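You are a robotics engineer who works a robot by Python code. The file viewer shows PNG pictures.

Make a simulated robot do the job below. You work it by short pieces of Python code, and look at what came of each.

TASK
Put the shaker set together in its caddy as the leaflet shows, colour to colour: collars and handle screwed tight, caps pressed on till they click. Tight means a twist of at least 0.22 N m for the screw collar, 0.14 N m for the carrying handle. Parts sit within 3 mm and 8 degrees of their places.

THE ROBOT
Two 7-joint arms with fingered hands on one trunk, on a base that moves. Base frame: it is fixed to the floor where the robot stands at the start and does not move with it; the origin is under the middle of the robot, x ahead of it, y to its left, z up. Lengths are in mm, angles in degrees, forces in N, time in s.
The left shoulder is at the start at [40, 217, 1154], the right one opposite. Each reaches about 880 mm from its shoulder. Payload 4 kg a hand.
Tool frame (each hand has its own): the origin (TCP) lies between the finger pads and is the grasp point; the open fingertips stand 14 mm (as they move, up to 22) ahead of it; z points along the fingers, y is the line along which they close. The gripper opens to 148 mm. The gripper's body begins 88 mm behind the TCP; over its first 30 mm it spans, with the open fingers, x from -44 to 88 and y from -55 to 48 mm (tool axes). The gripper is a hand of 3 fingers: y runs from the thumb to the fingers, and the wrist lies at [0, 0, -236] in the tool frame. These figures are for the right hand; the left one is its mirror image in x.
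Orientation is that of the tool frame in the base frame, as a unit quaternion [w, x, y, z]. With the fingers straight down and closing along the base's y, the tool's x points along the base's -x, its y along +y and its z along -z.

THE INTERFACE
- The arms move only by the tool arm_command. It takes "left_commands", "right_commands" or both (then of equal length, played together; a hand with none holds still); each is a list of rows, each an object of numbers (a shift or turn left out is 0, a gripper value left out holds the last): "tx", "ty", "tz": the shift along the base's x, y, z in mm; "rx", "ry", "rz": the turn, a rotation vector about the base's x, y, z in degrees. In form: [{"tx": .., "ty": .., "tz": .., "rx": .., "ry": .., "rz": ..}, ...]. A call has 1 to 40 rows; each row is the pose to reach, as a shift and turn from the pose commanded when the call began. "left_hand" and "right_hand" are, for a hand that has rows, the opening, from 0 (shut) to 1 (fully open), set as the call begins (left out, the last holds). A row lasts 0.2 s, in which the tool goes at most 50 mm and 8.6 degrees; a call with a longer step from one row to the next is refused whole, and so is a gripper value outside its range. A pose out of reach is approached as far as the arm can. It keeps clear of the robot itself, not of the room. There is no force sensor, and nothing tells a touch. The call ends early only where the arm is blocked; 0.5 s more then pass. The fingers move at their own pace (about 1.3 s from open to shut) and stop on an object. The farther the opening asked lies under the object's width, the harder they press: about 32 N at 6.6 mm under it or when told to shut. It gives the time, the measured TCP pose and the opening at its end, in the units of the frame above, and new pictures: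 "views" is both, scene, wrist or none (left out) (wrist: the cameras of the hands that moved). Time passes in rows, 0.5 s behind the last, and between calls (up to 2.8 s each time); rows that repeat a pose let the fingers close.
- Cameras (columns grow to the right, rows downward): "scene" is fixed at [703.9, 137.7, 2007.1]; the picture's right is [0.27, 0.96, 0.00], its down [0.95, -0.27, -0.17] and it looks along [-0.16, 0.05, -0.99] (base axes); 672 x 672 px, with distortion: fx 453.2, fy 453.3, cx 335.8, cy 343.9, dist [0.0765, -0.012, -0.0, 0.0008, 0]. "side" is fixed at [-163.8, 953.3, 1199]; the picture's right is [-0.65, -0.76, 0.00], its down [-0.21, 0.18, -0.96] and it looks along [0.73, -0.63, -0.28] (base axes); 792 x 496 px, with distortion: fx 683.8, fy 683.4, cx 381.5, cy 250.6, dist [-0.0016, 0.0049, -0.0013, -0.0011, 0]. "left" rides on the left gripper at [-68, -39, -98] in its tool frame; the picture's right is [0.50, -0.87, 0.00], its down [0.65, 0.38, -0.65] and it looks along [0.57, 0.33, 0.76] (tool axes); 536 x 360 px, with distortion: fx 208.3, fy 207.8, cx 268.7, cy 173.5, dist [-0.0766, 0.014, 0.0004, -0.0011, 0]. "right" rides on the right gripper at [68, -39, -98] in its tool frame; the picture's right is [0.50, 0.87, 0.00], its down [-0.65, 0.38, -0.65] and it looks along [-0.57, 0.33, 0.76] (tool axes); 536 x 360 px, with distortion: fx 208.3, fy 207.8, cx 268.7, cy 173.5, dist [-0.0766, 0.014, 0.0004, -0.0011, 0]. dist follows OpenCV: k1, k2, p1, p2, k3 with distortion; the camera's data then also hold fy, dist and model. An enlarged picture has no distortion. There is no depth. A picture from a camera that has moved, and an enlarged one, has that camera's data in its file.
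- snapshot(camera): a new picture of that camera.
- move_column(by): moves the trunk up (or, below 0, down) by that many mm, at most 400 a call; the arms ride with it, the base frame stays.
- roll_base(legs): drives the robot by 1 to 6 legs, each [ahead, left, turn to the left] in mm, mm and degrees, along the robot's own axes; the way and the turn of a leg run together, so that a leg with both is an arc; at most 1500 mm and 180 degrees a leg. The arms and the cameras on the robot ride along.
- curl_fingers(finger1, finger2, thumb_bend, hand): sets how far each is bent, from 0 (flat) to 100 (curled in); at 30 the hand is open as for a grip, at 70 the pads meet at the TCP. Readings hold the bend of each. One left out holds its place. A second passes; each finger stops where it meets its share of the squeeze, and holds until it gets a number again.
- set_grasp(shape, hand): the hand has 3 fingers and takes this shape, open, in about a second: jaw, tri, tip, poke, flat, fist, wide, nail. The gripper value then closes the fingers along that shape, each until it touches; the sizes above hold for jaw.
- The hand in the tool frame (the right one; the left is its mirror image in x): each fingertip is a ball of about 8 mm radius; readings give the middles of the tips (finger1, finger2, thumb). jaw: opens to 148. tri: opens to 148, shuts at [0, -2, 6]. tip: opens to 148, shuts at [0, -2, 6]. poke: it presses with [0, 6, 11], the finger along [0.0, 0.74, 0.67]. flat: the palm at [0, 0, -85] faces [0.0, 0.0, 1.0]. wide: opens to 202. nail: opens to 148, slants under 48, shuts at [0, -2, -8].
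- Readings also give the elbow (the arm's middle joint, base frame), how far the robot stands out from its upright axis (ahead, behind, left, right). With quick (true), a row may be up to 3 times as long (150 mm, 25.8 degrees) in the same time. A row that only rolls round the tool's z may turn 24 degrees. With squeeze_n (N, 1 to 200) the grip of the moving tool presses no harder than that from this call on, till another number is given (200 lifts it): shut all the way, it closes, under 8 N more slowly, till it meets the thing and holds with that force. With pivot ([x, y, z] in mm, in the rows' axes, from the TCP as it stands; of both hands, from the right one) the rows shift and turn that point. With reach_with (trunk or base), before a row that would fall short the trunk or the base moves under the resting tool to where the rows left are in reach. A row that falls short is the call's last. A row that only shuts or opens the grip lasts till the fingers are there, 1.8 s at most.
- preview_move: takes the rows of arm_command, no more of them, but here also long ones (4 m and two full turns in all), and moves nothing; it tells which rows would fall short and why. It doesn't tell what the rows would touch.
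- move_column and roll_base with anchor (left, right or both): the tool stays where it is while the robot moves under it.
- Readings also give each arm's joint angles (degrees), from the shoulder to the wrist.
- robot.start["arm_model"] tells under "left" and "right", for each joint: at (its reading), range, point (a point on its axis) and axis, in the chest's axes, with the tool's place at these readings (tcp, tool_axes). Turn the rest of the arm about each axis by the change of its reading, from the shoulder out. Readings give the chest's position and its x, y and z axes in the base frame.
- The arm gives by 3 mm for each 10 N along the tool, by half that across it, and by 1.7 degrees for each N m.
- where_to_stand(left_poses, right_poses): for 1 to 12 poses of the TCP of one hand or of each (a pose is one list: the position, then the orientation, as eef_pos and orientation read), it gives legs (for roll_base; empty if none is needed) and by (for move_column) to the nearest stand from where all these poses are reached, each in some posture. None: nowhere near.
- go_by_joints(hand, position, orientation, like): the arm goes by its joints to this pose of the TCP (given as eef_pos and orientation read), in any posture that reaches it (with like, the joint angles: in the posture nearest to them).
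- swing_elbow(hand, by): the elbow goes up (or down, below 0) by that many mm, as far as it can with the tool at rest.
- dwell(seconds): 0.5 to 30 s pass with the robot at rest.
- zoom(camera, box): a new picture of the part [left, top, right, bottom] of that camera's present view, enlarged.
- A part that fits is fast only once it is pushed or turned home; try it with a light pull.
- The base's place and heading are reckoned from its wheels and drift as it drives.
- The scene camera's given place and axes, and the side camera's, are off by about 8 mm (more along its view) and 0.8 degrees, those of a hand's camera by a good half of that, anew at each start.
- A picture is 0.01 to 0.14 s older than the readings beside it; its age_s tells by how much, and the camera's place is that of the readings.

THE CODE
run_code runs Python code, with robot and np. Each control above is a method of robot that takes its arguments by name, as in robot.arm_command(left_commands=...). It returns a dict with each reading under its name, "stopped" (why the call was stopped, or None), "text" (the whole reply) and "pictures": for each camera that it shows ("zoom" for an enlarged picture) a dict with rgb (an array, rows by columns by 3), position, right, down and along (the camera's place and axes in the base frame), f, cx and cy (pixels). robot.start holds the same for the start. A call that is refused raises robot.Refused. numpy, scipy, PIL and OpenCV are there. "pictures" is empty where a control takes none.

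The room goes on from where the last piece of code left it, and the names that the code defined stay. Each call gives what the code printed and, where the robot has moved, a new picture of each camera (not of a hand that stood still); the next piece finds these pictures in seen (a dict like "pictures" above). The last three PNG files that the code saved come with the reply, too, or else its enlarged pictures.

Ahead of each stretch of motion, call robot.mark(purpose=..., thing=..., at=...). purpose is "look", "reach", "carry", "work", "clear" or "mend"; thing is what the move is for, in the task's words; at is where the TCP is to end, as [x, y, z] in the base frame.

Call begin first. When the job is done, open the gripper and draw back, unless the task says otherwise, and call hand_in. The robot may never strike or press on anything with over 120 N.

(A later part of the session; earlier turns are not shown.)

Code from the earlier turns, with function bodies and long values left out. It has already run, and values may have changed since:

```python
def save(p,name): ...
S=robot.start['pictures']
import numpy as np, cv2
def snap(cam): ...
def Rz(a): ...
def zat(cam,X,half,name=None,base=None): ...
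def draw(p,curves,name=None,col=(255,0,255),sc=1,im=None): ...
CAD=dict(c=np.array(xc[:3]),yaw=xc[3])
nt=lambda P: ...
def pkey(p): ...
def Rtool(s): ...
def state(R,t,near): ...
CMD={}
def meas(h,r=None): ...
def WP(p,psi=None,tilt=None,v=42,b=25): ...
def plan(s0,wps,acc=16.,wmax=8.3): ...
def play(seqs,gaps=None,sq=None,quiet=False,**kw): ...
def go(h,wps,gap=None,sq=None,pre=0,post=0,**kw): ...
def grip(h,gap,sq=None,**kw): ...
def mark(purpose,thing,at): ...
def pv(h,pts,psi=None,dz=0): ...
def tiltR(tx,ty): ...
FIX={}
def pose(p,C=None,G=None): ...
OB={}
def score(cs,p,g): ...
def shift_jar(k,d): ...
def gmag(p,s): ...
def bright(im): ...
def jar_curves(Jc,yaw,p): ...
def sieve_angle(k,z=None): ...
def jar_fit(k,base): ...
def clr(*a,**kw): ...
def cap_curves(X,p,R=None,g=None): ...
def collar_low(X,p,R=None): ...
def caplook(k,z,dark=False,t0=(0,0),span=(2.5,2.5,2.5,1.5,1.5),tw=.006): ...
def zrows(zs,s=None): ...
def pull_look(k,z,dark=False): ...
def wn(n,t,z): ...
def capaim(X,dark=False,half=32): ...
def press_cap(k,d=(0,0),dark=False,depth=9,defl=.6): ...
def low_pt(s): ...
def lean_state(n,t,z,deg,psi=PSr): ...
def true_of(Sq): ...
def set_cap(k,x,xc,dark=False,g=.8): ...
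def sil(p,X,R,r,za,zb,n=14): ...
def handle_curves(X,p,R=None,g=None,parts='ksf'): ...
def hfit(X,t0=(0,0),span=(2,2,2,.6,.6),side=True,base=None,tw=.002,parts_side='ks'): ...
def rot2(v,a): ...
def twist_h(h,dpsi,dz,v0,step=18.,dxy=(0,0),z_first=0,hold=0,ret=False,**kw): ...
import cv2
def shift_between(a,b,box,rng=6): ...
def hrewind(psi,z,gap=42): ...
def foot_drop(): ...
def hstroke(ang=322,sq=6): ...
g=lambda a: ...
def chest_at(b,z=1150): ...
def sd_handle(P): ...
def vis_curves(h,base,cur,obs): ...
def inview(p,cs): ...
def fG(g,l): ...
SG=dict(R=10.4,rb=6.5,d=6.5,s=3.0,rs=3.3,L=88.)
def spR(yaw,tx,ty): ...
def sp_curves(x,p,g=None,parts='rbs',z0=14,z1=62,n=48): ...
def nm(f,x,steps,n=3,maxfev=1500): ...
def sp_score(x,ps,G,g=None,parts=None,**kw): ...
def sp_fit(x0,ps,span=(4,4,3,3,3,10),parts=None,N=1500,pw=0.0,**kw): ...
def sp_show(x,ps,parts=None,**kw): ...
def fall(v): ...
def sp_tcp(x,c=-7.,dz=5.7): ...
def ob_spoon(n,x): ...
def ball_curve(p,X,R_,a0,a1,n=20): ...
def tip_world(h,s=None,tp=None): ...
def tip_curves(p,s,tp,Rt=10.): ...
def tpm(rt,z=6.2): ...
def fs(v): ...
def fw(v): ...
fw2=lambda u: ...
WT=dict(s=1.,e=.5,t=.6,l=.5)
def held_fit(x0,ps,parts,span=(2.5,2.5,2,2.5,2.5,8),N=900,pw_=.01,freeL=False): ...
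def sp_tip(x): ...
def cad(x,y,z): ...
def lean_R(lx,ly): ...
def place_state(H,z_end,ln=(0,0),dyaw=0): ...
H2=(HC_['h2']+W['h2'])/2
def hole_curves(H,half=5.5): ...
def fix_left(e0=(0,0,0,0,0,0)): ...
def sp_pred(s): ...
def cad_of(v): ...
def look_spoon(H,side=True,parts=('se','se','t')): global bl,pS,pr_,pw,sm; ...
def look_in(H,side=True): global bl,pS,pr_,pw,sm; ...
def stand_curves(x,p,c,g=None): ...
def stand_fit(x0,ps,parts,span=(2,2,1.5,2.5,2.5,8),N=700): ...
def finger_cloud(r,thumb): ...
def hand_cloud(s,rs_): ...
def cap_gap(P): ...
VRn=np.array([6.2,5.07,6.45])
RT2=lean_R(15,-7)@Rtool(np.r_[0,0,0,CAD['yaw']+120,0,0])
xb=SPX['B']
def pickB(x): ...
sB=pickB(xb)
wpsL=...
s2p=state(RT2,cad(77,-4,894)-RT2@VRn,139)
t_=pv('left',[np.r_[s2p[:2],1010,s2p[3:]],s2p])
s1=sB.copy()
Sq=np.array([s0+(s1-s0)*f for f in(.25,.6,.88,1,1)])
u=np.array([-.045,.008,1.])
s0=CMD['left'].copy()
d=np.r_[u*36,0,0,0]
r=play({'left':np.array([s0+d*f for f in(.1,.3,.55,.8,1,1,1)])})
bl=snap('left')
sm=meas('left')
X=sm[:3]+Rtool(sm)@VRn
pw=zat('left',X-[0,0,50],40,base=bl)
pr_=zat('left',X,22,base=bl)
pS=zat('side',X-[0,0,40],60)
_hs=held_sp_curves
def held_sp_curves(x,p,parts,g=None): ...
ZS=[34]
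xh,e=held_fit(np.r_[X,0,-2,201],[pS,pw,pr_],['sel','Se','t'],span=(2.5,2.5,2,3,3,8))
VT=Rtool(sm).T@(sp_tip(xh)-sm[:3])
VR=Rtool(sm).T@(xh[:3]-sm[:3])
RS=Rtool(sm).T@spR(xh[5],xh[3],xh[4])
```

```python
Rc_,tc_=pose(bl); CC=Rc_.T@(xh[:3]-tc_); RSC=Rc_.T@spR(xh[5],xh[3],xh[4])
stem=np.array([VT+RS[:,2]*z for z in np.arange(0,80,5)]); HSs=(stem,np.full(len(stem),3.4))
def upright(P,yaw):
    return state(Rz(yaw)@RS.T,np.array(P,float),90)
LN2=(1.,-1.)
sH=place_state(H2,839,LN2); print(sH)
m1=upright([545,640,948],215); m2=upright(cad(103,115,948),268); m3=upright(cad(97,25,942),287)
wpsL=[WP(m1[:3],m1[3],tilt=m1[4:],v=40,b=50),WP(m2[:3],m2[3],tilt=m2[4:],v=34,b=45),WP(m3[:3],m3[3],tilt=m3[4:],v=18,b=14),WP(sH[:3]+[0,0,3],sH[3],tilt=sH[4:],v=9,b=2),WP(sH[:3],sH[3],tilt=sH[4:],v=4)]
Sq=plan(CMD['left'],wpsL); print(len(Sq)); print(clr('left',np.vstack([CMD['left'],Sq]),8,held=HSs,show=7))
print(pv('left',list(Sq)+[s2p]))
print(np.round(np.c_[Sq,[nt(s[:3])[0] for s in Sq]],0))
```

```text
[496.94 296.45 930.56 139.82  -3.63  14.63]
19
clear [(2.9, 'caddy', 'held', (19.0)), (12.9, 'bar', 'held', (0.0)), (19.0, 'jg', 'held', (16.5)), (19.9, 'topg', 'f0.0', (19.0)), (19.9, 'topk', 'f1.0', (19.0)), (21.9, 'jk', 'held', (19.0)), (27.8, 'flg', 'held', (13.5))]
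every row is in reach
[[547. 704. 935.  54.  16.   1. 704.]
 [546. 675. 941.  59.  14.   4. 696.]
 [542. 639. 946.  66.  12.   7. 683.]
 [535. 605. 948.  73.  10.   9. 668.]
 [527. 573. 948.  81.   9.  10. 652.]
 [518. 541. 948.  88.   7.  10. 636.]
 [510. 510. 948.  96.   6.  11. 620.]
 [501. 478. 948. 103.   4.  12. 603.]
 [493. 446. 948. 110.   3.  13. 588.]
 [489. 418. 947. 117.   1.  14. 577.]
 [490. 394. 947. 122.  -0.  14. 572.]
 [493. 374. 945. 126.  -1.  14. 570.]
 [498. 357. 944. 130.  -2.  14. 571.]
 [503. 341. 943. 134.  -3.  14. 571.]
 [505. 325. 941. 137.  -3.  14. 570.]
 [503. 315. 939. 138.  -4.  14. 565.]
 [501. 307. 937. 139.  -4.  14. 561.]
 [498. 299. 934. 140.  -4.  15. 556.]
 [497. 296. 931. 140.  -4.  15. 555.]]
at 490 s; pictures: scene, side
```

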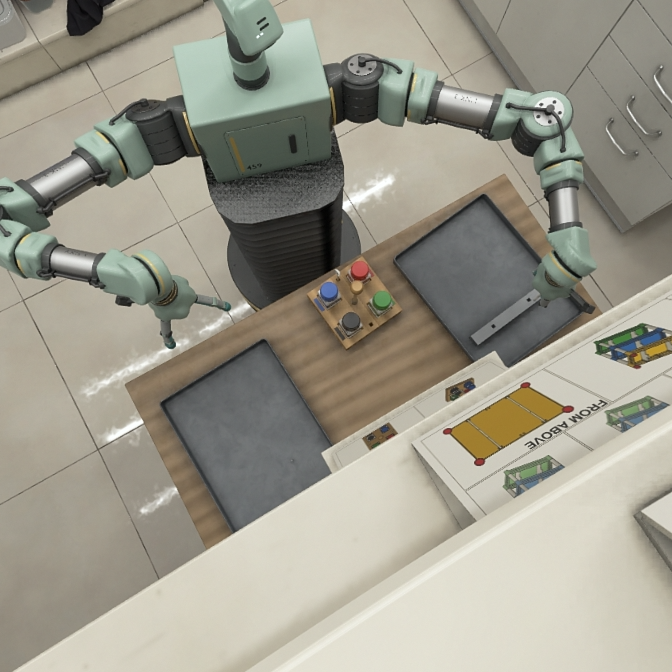

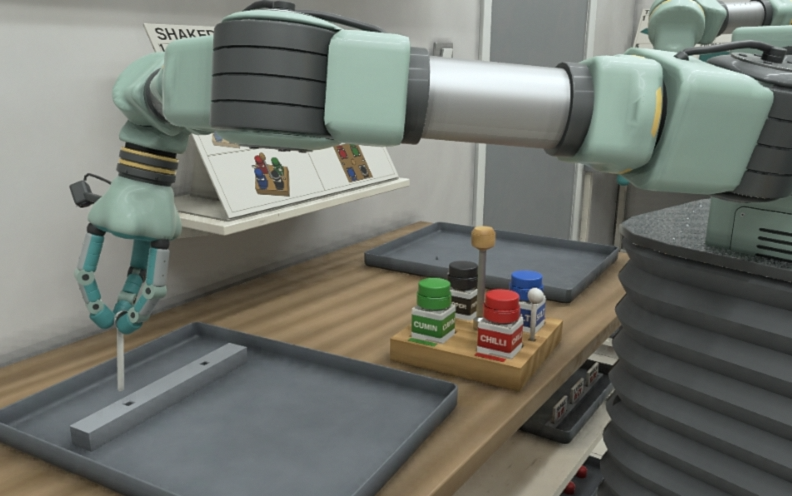

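```python
r=go('left',wpsL,post=2)
def sp_from_cam(base):
    Rc,tc=pose(base); R=Rc@RSC; u=R[:,2]; tx,ty=-np.degrees(np.arcsin(u[1])),np.degrees(np.arcsin(u[0])); R0=tiltR(tx,ty).T@R
    return np.r_[tc+Rc@CC,tx,ty,np.degrees(np.arctan2(R0[1,0],R0[0,0]))%360]
def cam_fit(x0,ps,parts,span=(.4,.4,.4,4,4,6),N=700):
    rs=np.random.RandomState(0); G=[[gmag(p,s) for p in ps] for s in(2.5,1.2)]; span=np.array(span,float); wp=np.array([.05,.05,.05,.01,.01,.02])
    f=lambda x,l:-sum(WT[c]*score(held_sp_curves(x,p,c),p,gg) for p,gg,pa in zip(ps,G[l],parts) for c in pa)+np.sum(wp*((x-x0)/span)**2)
    c=sorted([x0+rs.uniform(-1,1,6)*span for i in range(N)],key=lambda x:f(x,0)); out=[]
    for x in c[:5]:
        for l in(0,1,1): x,fv=nm(lambda y:f(y,l),x,span/4/(1+l),n=1,maxfev=500)
        out.append((fv,x))
    out.sort(key=lambda a:a[0]); return out[0][1],[round(-float(o[0]),3) for o in out]
def look2(H):
    global bl,pw,pr_,sm
    bl,e=fix_left(); sm=meas('left'); x0=sp_from_cam(bl)
    pw=zat('left',H+[0,0,10],35,base=bl); pr_=zat('left',x0[:3],22,base=bl)
    x,sc_=cam_fit(x0,[pw,pr_],['Se','t']); E=sp_tip(x); u=spR(x[5],x[3],x[4])[:,2]
    print('  pred',x0,'\n  fit ',x,sc_[:3],'\n  end-hole (caddy axes)',cad_of(E-np.r_[H[:2],832.65]),'lean',np.degrees(cad_of(u)[:2]),'yaw err',round(x[5]-CAD['yaw']-270,1))
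    save(cv2.resize(np.hstack([draw(pw,held_sp_curves(x,pw,'Se')+hole_curves(np.r_[H[:2],832.65])),draw(pr_,held_sp_curves(x,pr_,'t'))]),None,fx=1.4,fy=1.4),'a.png'); save(cv2.resize(pw['rgb'],None,fx=2,fy=2),'b.png')
    return x,E
x,E=look2(H2)
```

```text
left t=495.2 at [496.48 295.07 929.4  139.68  -3.68  14.59] err [-0.46 -1.38 -1.16 -0.14 -0.05 -0.03] gap 7.1 tip r [ 9.07 11.77 10.9 ] z [6.8 6.2 5.1] q [82.9, 32.8, -77.2, 92.1, -127.2, 128.7, 66.7] 
  fix3 [-0.49 -1.32 -0.01  0.11 -0.21  0.23] n 599 [0.806, 0.806, 0.806, 0.806]
  pred [497.99 289.29 925.32   0.58   0.99 289.45] 
  fit  [498.04 289.17 925.46   1.57  -0.45 287.98] [1.534, 1.534, 1.534] 
  end-hole (caddy axes) [2.65 0.26 7.14] lean [-0.94 -1.33] yaw err -1.4
at 495 s; pictures: scene, left, side, a.png, b.png
```

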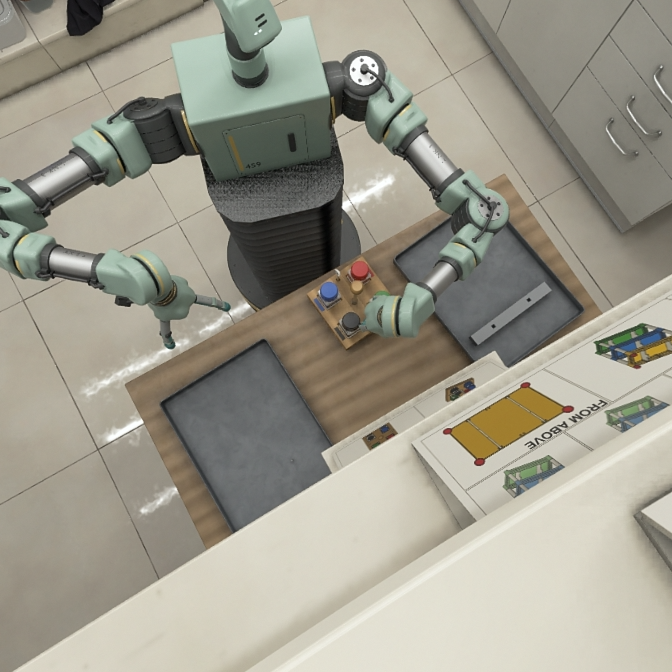

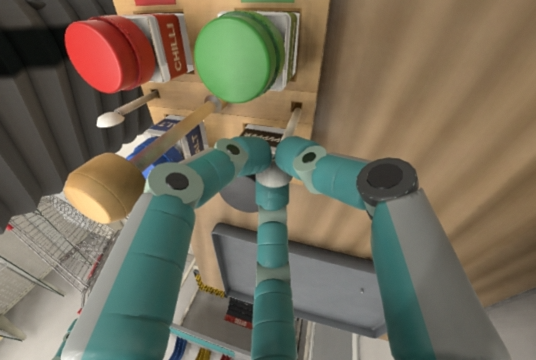

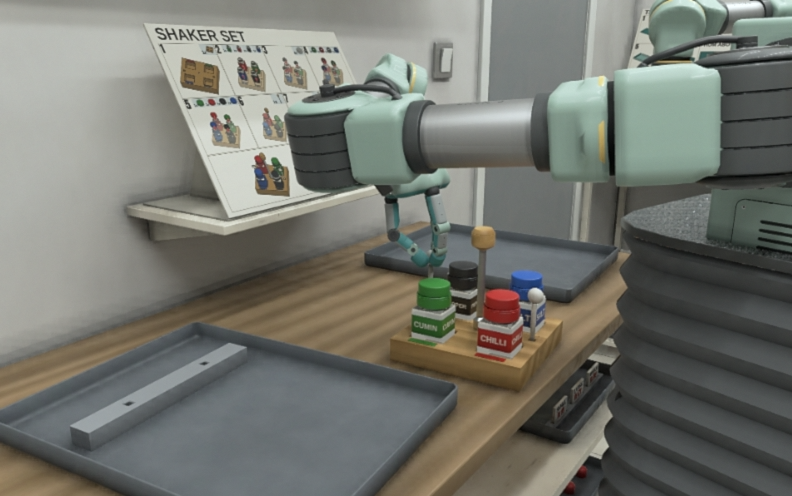

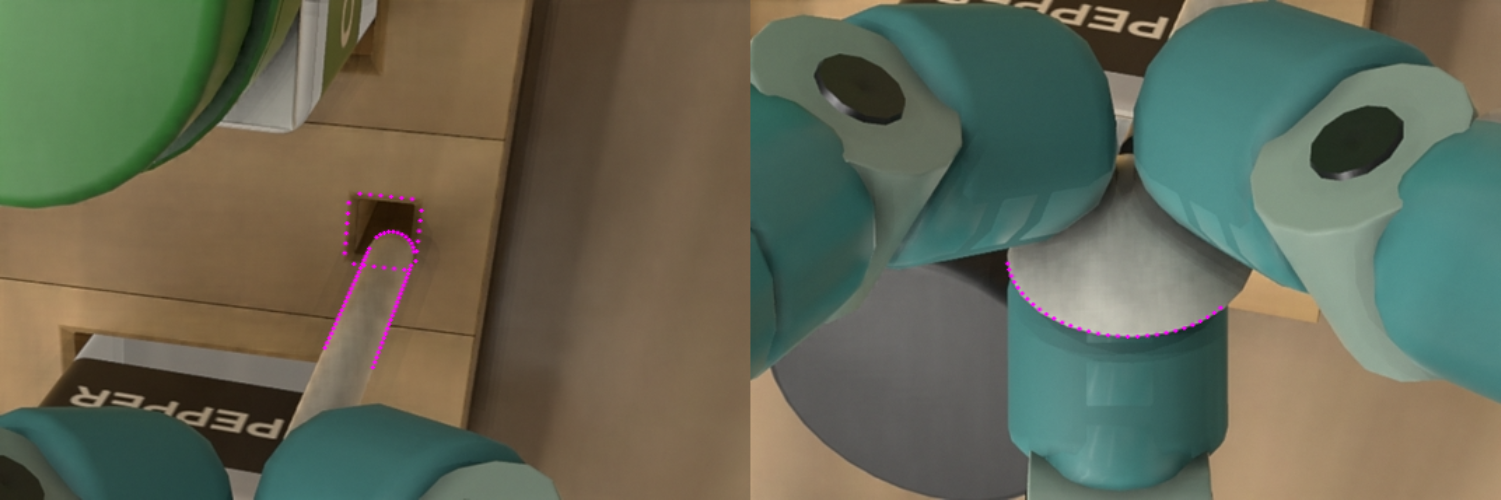

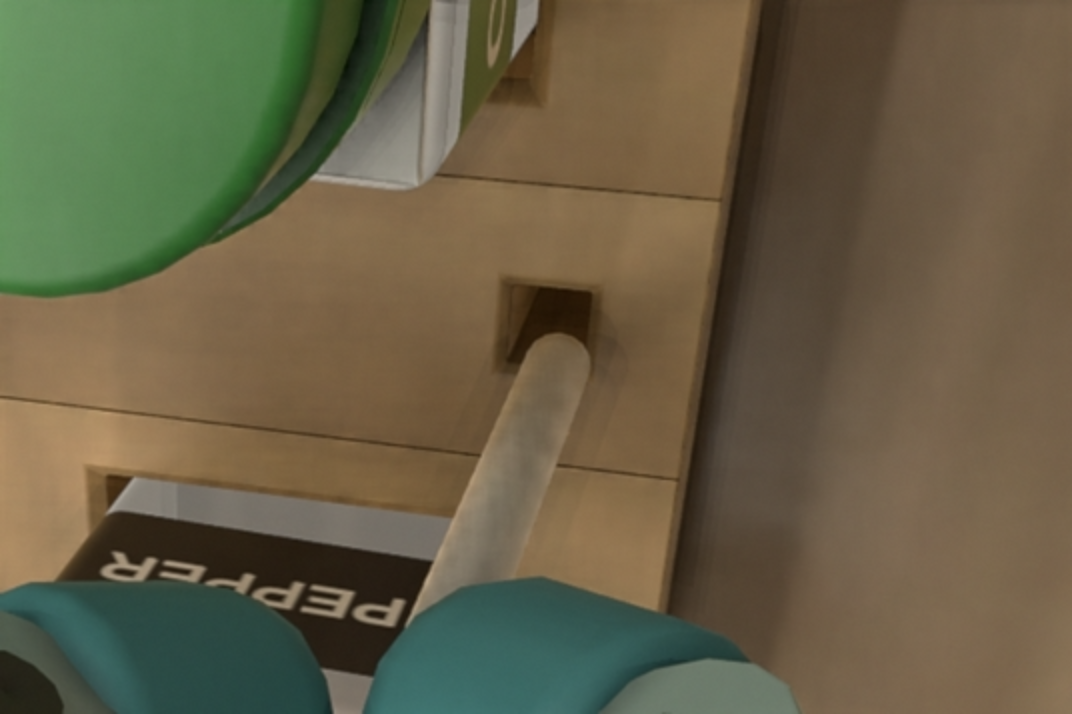

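```python
s0=CMD['left'].copy(); s1=s0.copy(); s1[:3]+=Rz(CAD['yaw'])@[-2.6,-0.2,-5.2]
r=play({'left':np.array([(s0+s1)/2,s1,s1,s1,s1])})
x,E=look2(H2)
```

```text
left t=496.2 at [494.78 294.88 925.4  139.68  -3.68  14.59] err [ 0.23 -0.52  0.04 -0.14 -0.05 -0.03] gap 7.4 tip r [ 9.07 11.77 10.9 ] z [6.8 6.2 5.1] q [82.2, 32.9, -77.1, 92.7, -127.4, 128.2, 67.4] 
  fix3 [-0.63 -0.9   1.42  0.24 -0.21  0.16] n 588 [0.808, 0.808, 0.808, 0.808]
  pred [495.69 288.74 920.1    0.55   0.98 289.41] 
  fit  [495.73 288.58 920.28   2.05  -0.36 286.95] [1.548, 1.548, 1.404] 
  end-hole (caddy axes) [0.45 1.2  2.  ] lean [-1.02 -1.82] yaw err -2.4
at 496 s; pictures: scene, left, side, a.png, b.png
```

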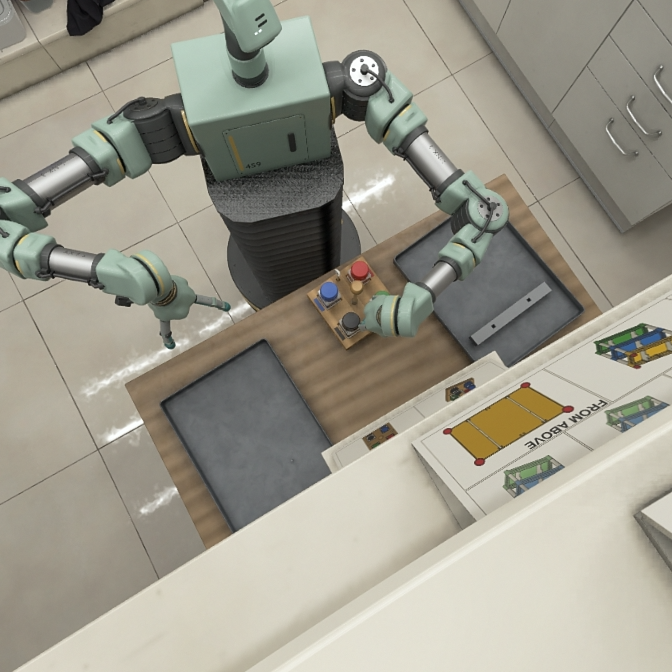

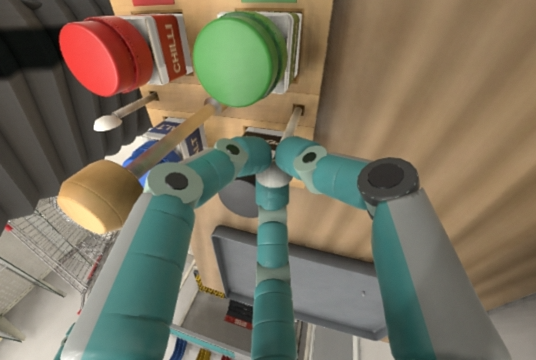

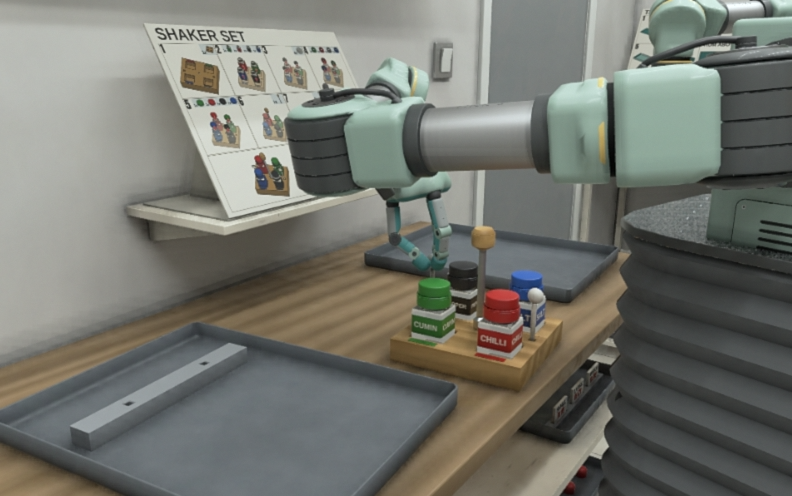

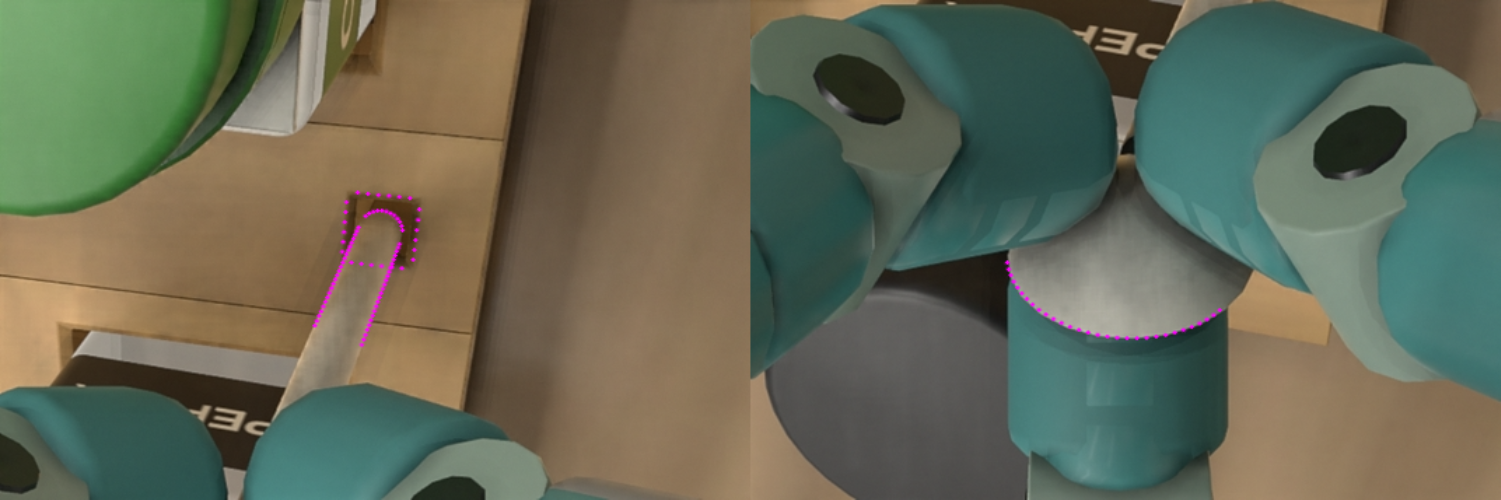

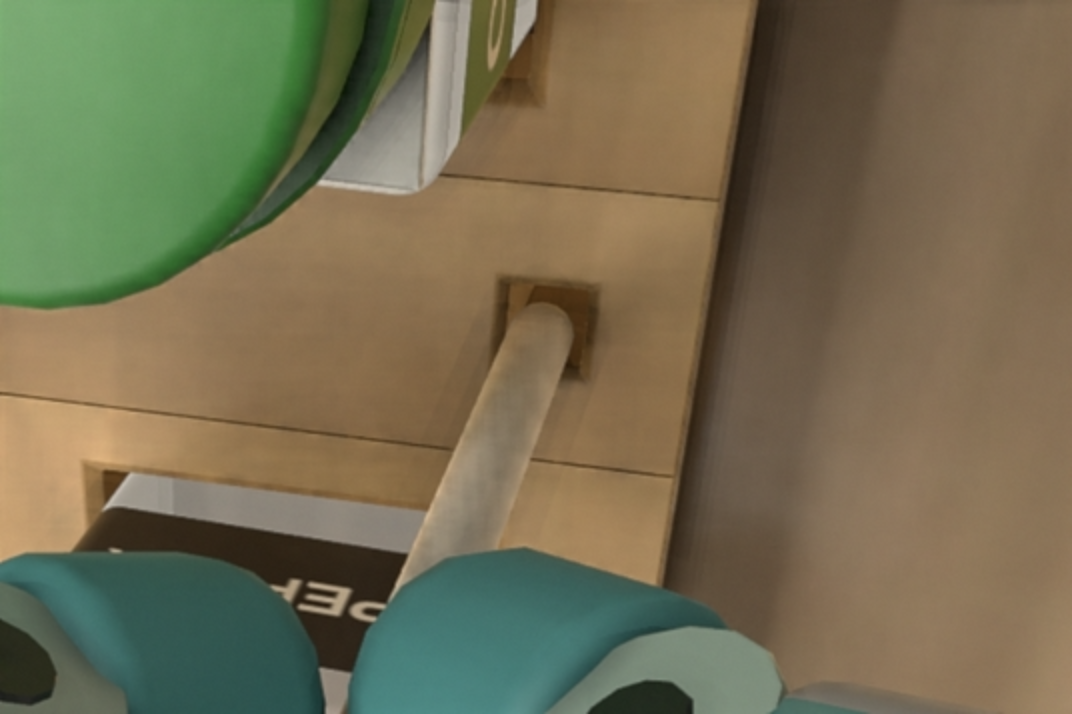

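```python
s0=CMD['left'].copy(); s1=s0.copy(); s1[:3]+=Rz(CAD['yaw'])@[-0.2,-1.0,0]; s2=s1.copy(); s2[2]-=10
r=play({'left':np.array([s1*.9+s2*.1,s1*.6+s2*.4,s1*.25+s2*.75,s2,s2,s2])})
def look2_in(H):
    global bl,pw,pr_,sm
    bl,e=fix_left(); sm=meas('left'); x0=sp_from_cam(bl)
    # start from the stem through the hole's middle
    u=x0[:3]-spR(x0[5],0,0)@[SG['s'],0,0]-np.r_[H[:2],828]; u/=np.linalg.norm(u); x0[3:5]=-np.degrees(np.arcsin(u[1])),np.degrees(np.arcsin(u[0]))
    pw=zat('left',H+[0,0,10],35,base=bl); pr_=zat('left',x0[:3],22,base=bl)
    L0=SG['L']; SG['L']=x0[2]-832.65+1; ZS[0]=max(SG['L']-50,10)
    try:
        x,sc_=cam_fit(x0,[pw,pr_],['S','t'],span=(.4,.4,.4,1,1,6)); M=sp_tip(x)
        save(cv2.resize(np.hstack([draw(pw,held_sp_curves(x,pw,'S')+hole_curves(np.r_[H[:2],832.65])),draw(pr_,held_sp_curves(x,pr_,'t'))]),None,fx=1.4,fy=1.4),'a.png')
    finally: SG['L']=L0; ZS[0]=34
    u=spR(x[5],x[3],x[4])[:,2]; save(cv2.resize(pw['rgb'],None,fx=2,fy=2),'b.png')
    print('  fit ',x,sc_[:3],'\n  bowl',cad_of(x[:3]-CAD['c']),'mouth-hole',cad_of(M-np.r_[H[:2],832.65])[:2],'depth',round(832.65-sp_tip(x)[2],1),'lean',np.degrees(cad_of(u)[:2]),'yaw err',round(x[5]-CAD['yaw']-270,1))
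    return x
x=look2_in(H2)
```

```text
left t=497.5 at [494.07 293.28 915.8  139.68  -3.68  14.59] err [-0.62 -1.11  0.44 -0.14 -0.05 -0.03] gap 7.5 tip r [ 9.07 11.77 10.9 ] z [6.8 6.2 5.1] q [81.0, 32.7, -77.1, 92.7, -127.8, 127.2, 67.9] 
  fix3 [-0.03 -1.92  0.19  0.17 -0.23  0.24] n 595 [0.779, 0.779, 0.779, 0.779]
  fit  [495.32 287.15 910.19   2.57  -0.4  286.79] [1.135, 1.134, 1.134] 
  bowl [73.51 -6.39 77.54] mouth-hole [-0.24  0.4 ] depth 8.0 lean [-1.23 -2.29] yaw err -2.6
at 498 s; pictures: scene, left, side, a.png, b.png
```

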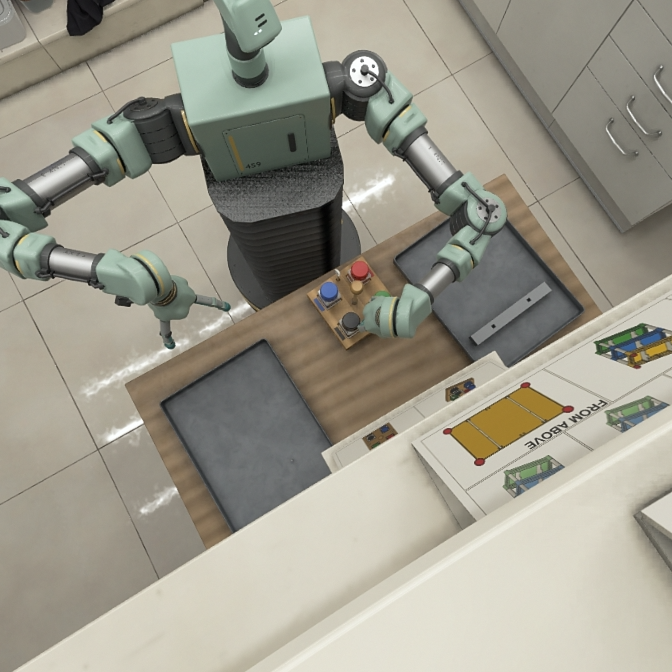

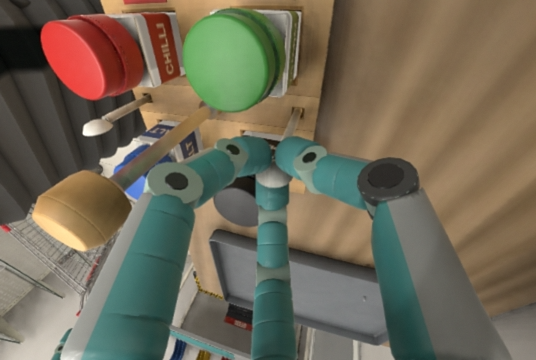

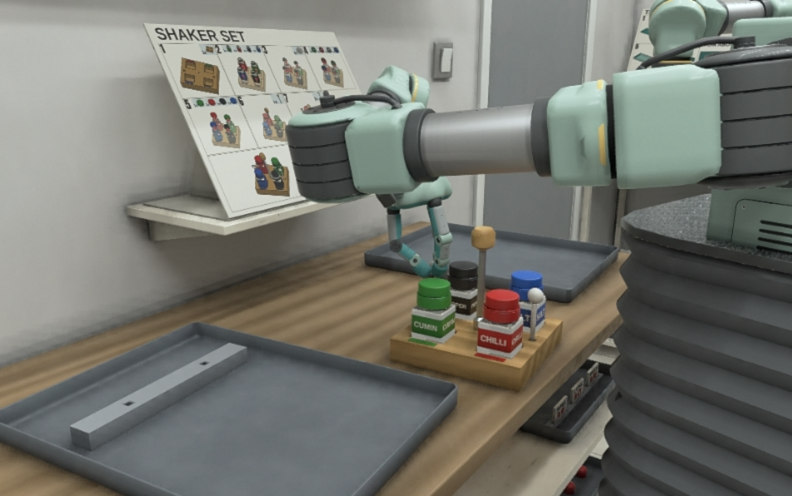

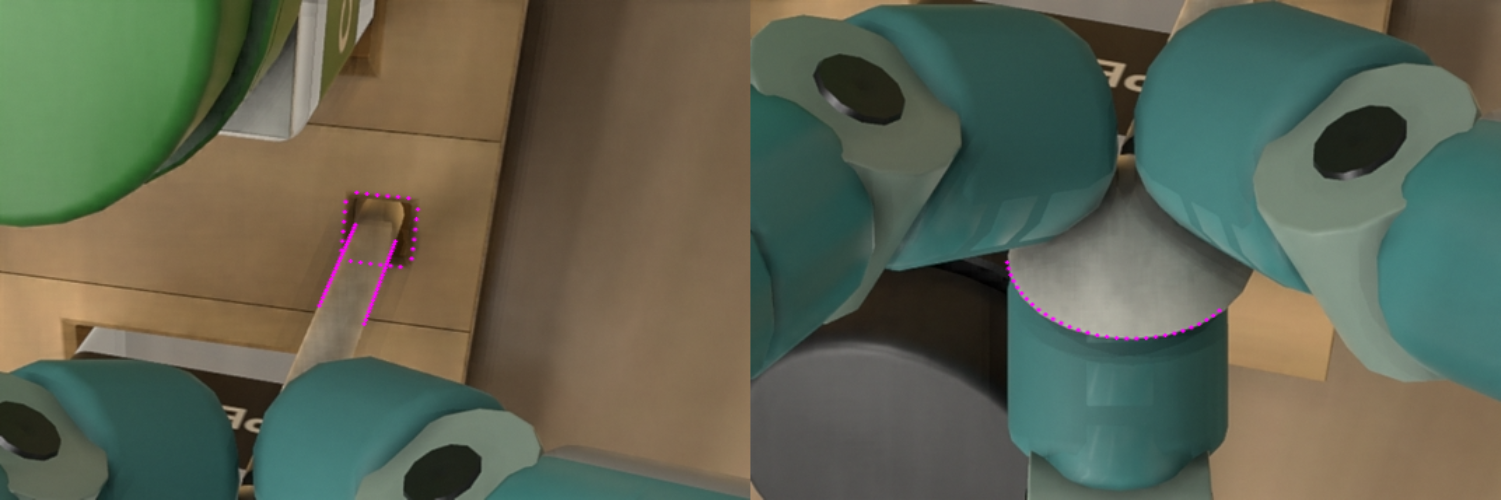

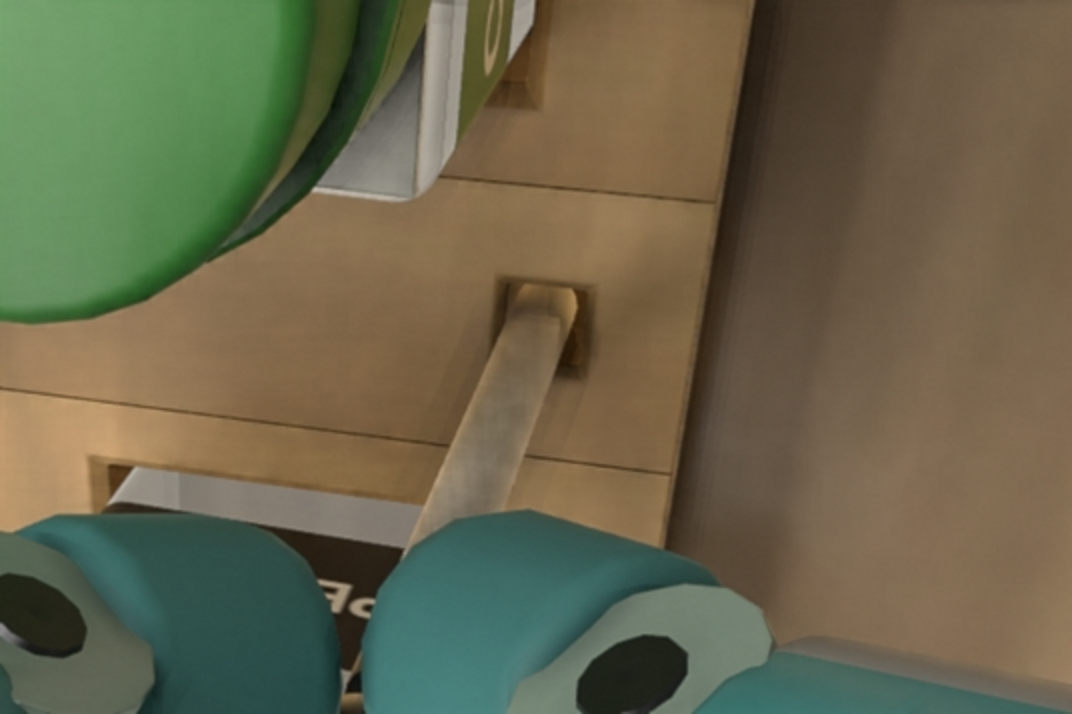

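```python
Rn=Rtool(sm); print('hand lean now',np.degrees(np.arcsin(cad_of(-Rn[:,2])[:2])))
for ex in((0,0),(2,-3),(3,-5),(4,-6)):
    Rt=lean_R(*ex)@Rn; o=[]
    for off in((76.5,-4.4),(77.4,-5.2)):
        s=state(Rt,cad(off[0],off[1],894)-Rt@VR,139)
        o.append(([round(float(cap_gap(P)),1) for P in hand_cloud(s,(9,12,11))[:2]],[round(float(cap_gap(P)),1) for P in hand_cloud(s+np.r_[Rz(CAD['yaw'])@[0,-1.2,0],0,0,0],(18.5,)*3)[:2]]))
    print(ex,o)
```

```text
hand lean now [14.99 -1.35]
(0, 0) [([7.2, 2.0], [2.2, 1.0]), ([7.4, 2.8], [2.7, 1.8])]
(2, -3) [([7.1, 3.9], [2.3, 3.6]), ([7.3, 4.8], [2.9, 4.1])]
(3, -5) [([7.0, 5.2], [2.3, 5.1]), ([7.2, 6.1], [2.9, 5.8])]
(4, -6) [([7.0, 6.1], [2.5, 5.7]), ([7.3, 6.9], [3.0, 6.7])]
at 498 s; pictures: none, as the robot has not moved
```

```python
s0=CMD['left'].copy(); R0=Rtool(s0); R1=lean_R(1.5,-2.5)@R0
dB=cad(77.2,-4.9,894.3)-x[:3]; s1=state(R1,s0[:3]+R0@VR+dB-R1@VR,139); print(s1-s0)
Sq=np.array([s0+(s1-s0)*f for f in(.15,.4,.62,.8,.92,1,1,1)])
for i,f in enumerate((.4,.8,1,1,1,1,1,1)): Sq[i,[0,1,3,4,5]]=(s0+(s1-s0)*f)[[0,1,3,4,5]]
r=play({'left':Sq})
x=look2_in(H2)
sm=meas('left'); st=sm.copy(); st[:3]=x[:3]-Rtool(sm)@VR
print([round(float(cap_gap(P)),1) for P in hand_cloud(st,(9,12,11))],[round(float(cap_gap(P)),1) for P in hand_cloud(st+np.r_[Rz(CAD['yaw'])@[0,-1.2,0],0,0,0],(18.5,)*3)])
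```

```text
[  3.22   2.43 -15.59   0.31   1.8    2.23]
left t=499.2 at [497.68 295.17 900.9  140.08  -1.88  16.97] err [-0.24 -1.66  1.13 -0.05 -0.05  0.11] gap 7.5 tip r [ 9.07 11.77 10.9 ] z [6.8 6.2 5.1] q [81.0, 31.0, -79.8, 88.5, -127.9, 127.8, 65.6] 
  fix3 [-1.06 -0.91  0.75  0.21 -0.22  0.11] n 576 [0.741, 0.741, 0.741, 0.741]
  fit  [499.5  289.75 895.53   1.17   1.73 288.29] [1.109, 1.109, 1.109] 
  bowl [78.32 -5.32 62.88] mouth-hole [1.41 0.2 ] depth 22.8 lean [ 1.25 -1.68] yaw err -1.1
[8.0, 5.7, 22.7] [3.7, 5.2, 25.3]
at 499 s; pictures: scene, left, side, a.png, b.png
```

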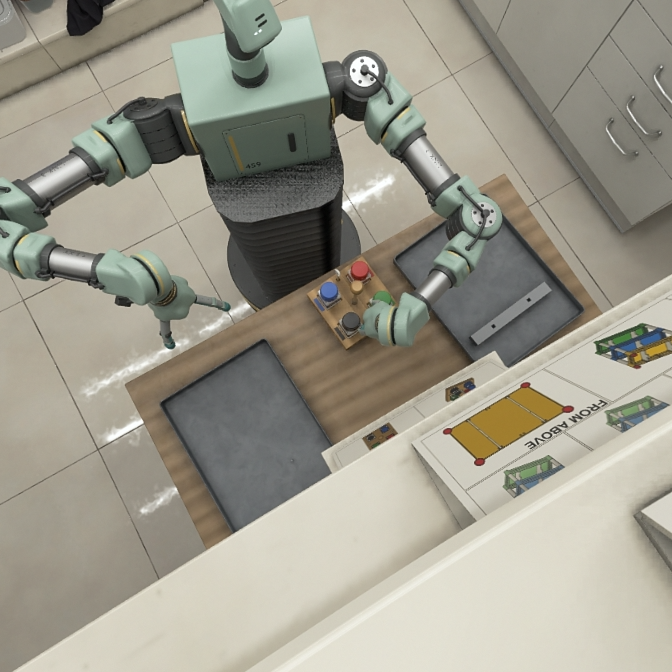

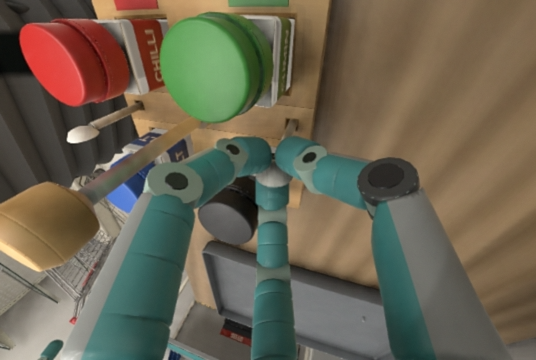

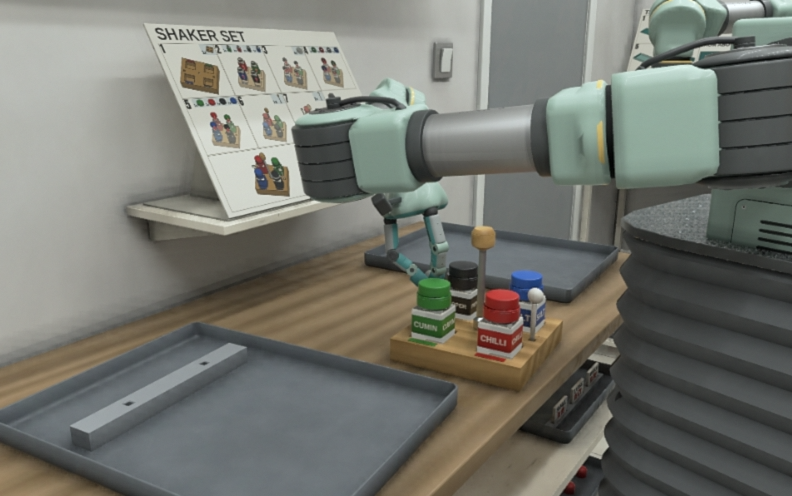

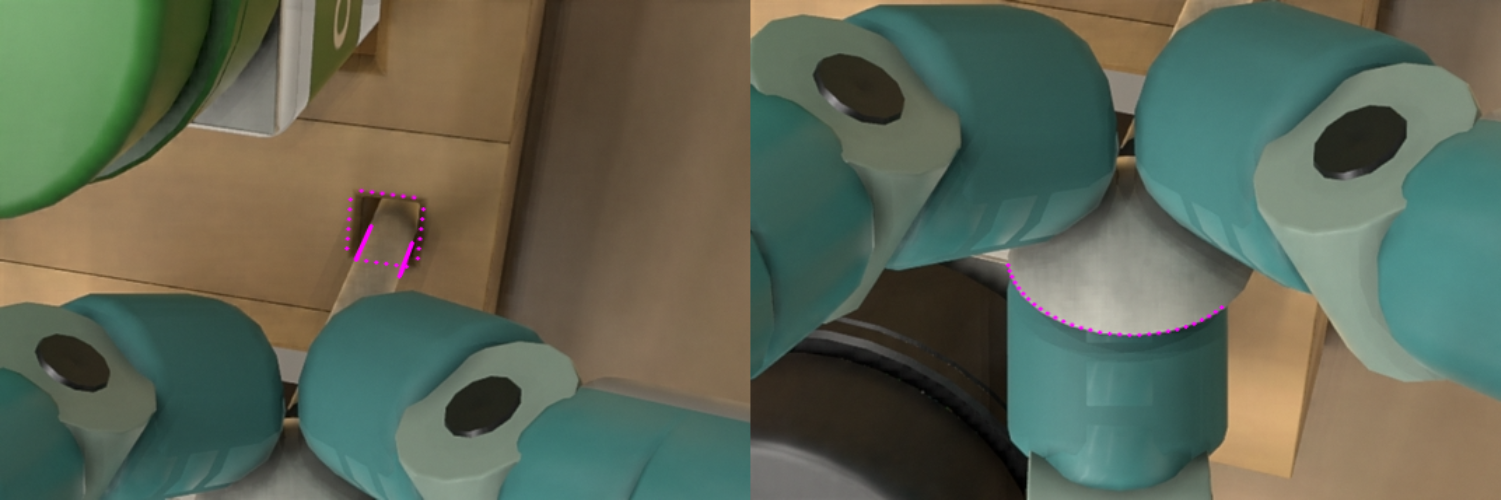

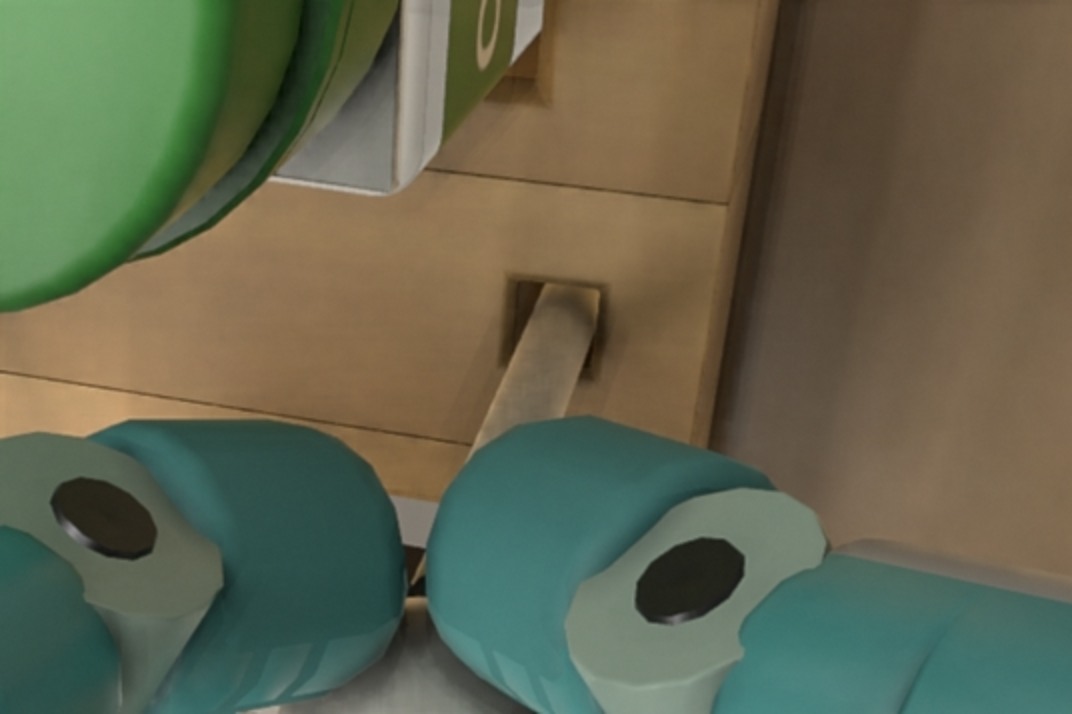

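```python
s0=CMD['left'].copy(); s1=s0.copy(); s1[:3]+=Rz(CAD['yaw'])@[-0.7,0.3,-2.6]
r=play({'left':np.array([s1,s1])})
mark('clear','spoon',s1[:3]+[0,0,42])
s2=s1.copy(); s2[:3]+=Rz(CAD['yaw'])@[0,-1.2,0]
Sq=np.array([s1,s2]+[s2+[0,0,z,0,0,0] for z in(2,8,18,31,42,42,42)])
r=play({'left':Sq},{'left':22})
bl,e=fix_left(); X0=cad(76,-3.4,894.3)
pw=zat('left',X0-[0,0,20],45,base=bl); pr_=zat('left',X0,18,base=bl)
save(cv2.resize(pw['rgb'],None,fx=2,fy=2),'a.png')
```

```text
left t=499.8 at [497.88 295.06 899.3  139.97  -1.87  16.97] err [ 0.72 -1.81  2.13 -0.16 -0.04  0.11] gap 7.5 tip r [ 9.07 11.77 10.1 ] z [6.8 6.2 5. ] q [80.9, 31.2, -79.8, 88.7, -127.9, 127.6, 65.6] 
left t=502.5 at [497.88 294.46 939.1  140.08  -1.78  16.94] err [ 0.32 -1.28 -0.07 -0.05  0.05  0.07] gap 21.3 tip r [18.53 18.16 18.8 ] z [6.1 6.2 6.7] q [85.6, 31.0, -80.1, 88.8, -125.9, 131.1, 64.8] 
  fix3 [-0.15 -0.75  0.71  0.1  -0.22  0.08] n 635 [0.771, 0.771, 0.771, 0.771]
at 503 s; pictures: scene, left, side, a.png
```

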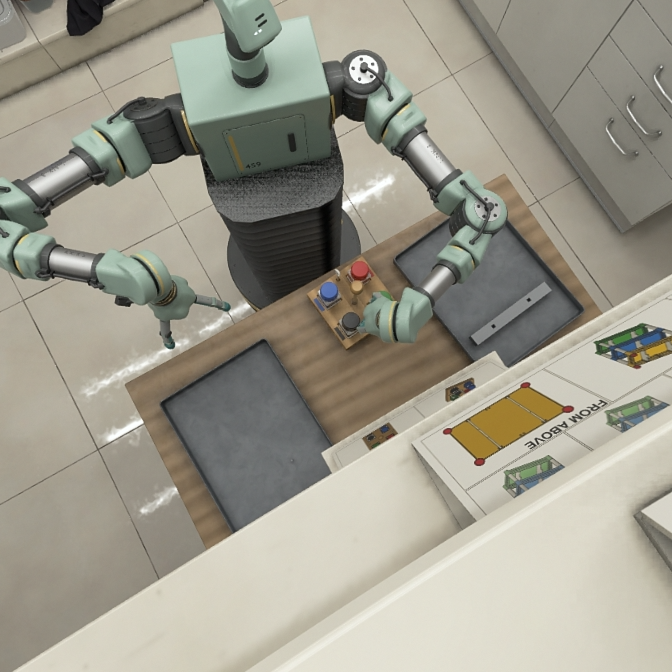

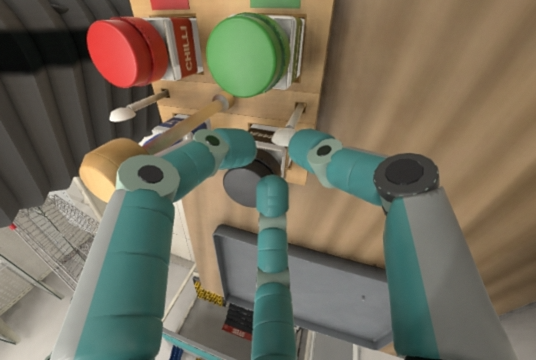

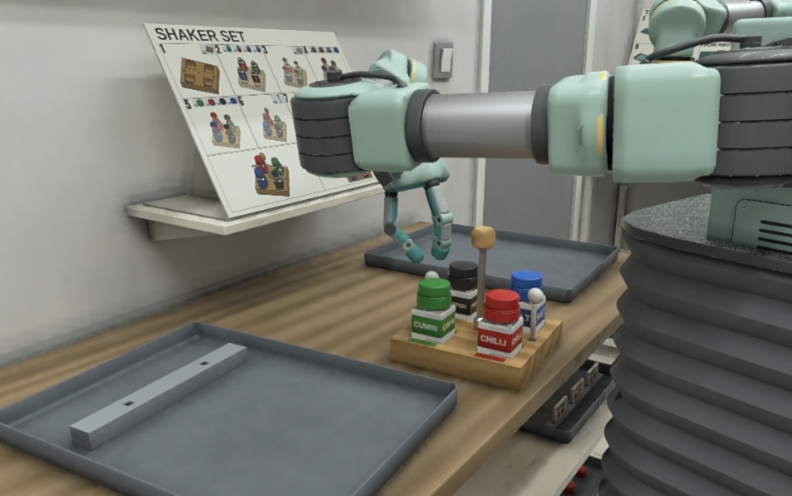

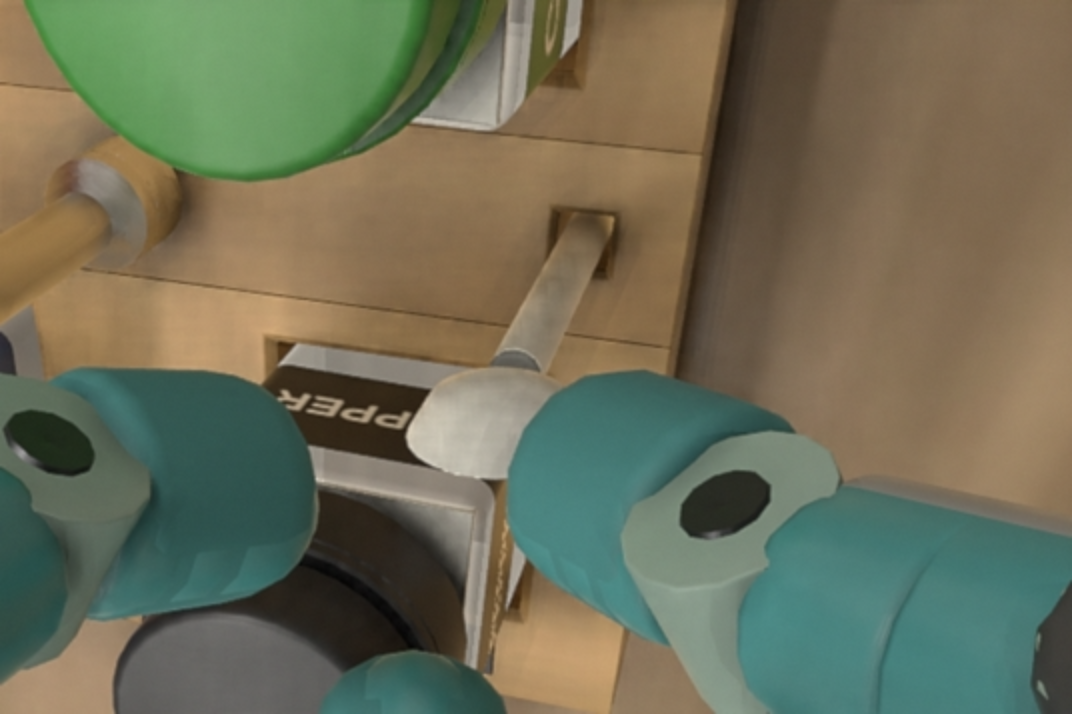

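```python
S['side']=snap('side'); pS=zat('side',X0,20)
xs2,ims=stand_fit(np.r_[X0,0,0,289.4],[pw,pr_,pS],[['s'],[(85,185),(-5,0)][:1],[(40,140)]])
save(np.hstack(ims[:2]),'a.png'); save(ims[2],'b.png')
XS2=xs2[:6].copy(); ob_spoon('spoon2',XS2)
s0=CMD['left']; fin=np.array([440,540,1020.])
wpsL=[WP(s0[:3]+[6,4,62],135,tilt=s0[4:]*.7,v=26,b=30),WP(fin,100,tilt=(0,0),v=42)]
Sq=plan(s0,wpsL); print(len(Sq))
for g_ in(22,70,148): print(g_,clr('left',np.vstack([s0,Sq]),g_,show=4))
print(pv('left',list(Sq)))
```

```text
fit [496.87 291.3  894.4    2.1    0.33 291.73  10.99] [(2.666, 291.7), (2.662, 290.9), (2.657, 293.6), (2.65, 288.3), (2.645, 289.8)] 
  lean [-0.38 -2.09] yaw err 2.3 end [ 76.79   3.53 -23.86]
11
22 clear [(20.1, 'spoon2', 'f2.0', (0.0)), (21.3, 'topk', 'f1.0', (0.0)), (26.2, 'topg', 'f0.0', (0.0)), (27.1, 'handle', 'f0.1', (0.0))]
70 clear [(14.5, 'topk', 'f1.0', (0.0)), (17.6, 'handle', 'f0.1', (0.0)), (29.0, 'topg', 'f0.0', (0.0)), (32.4, 'flk', 'f1.0', (0.0))]
148 clear [(14.4, 'handle', 'f0.1', (0.0)), (19.4, 'topk', 'f1.0', (0.0)), (35.5, 'flk', 'f1.0', (0.0)), (38.1, 'jk', 'f1.0', (0.0))]
every row is in reach
at 503 s; pictures: scene, side, a.png, b.png
```

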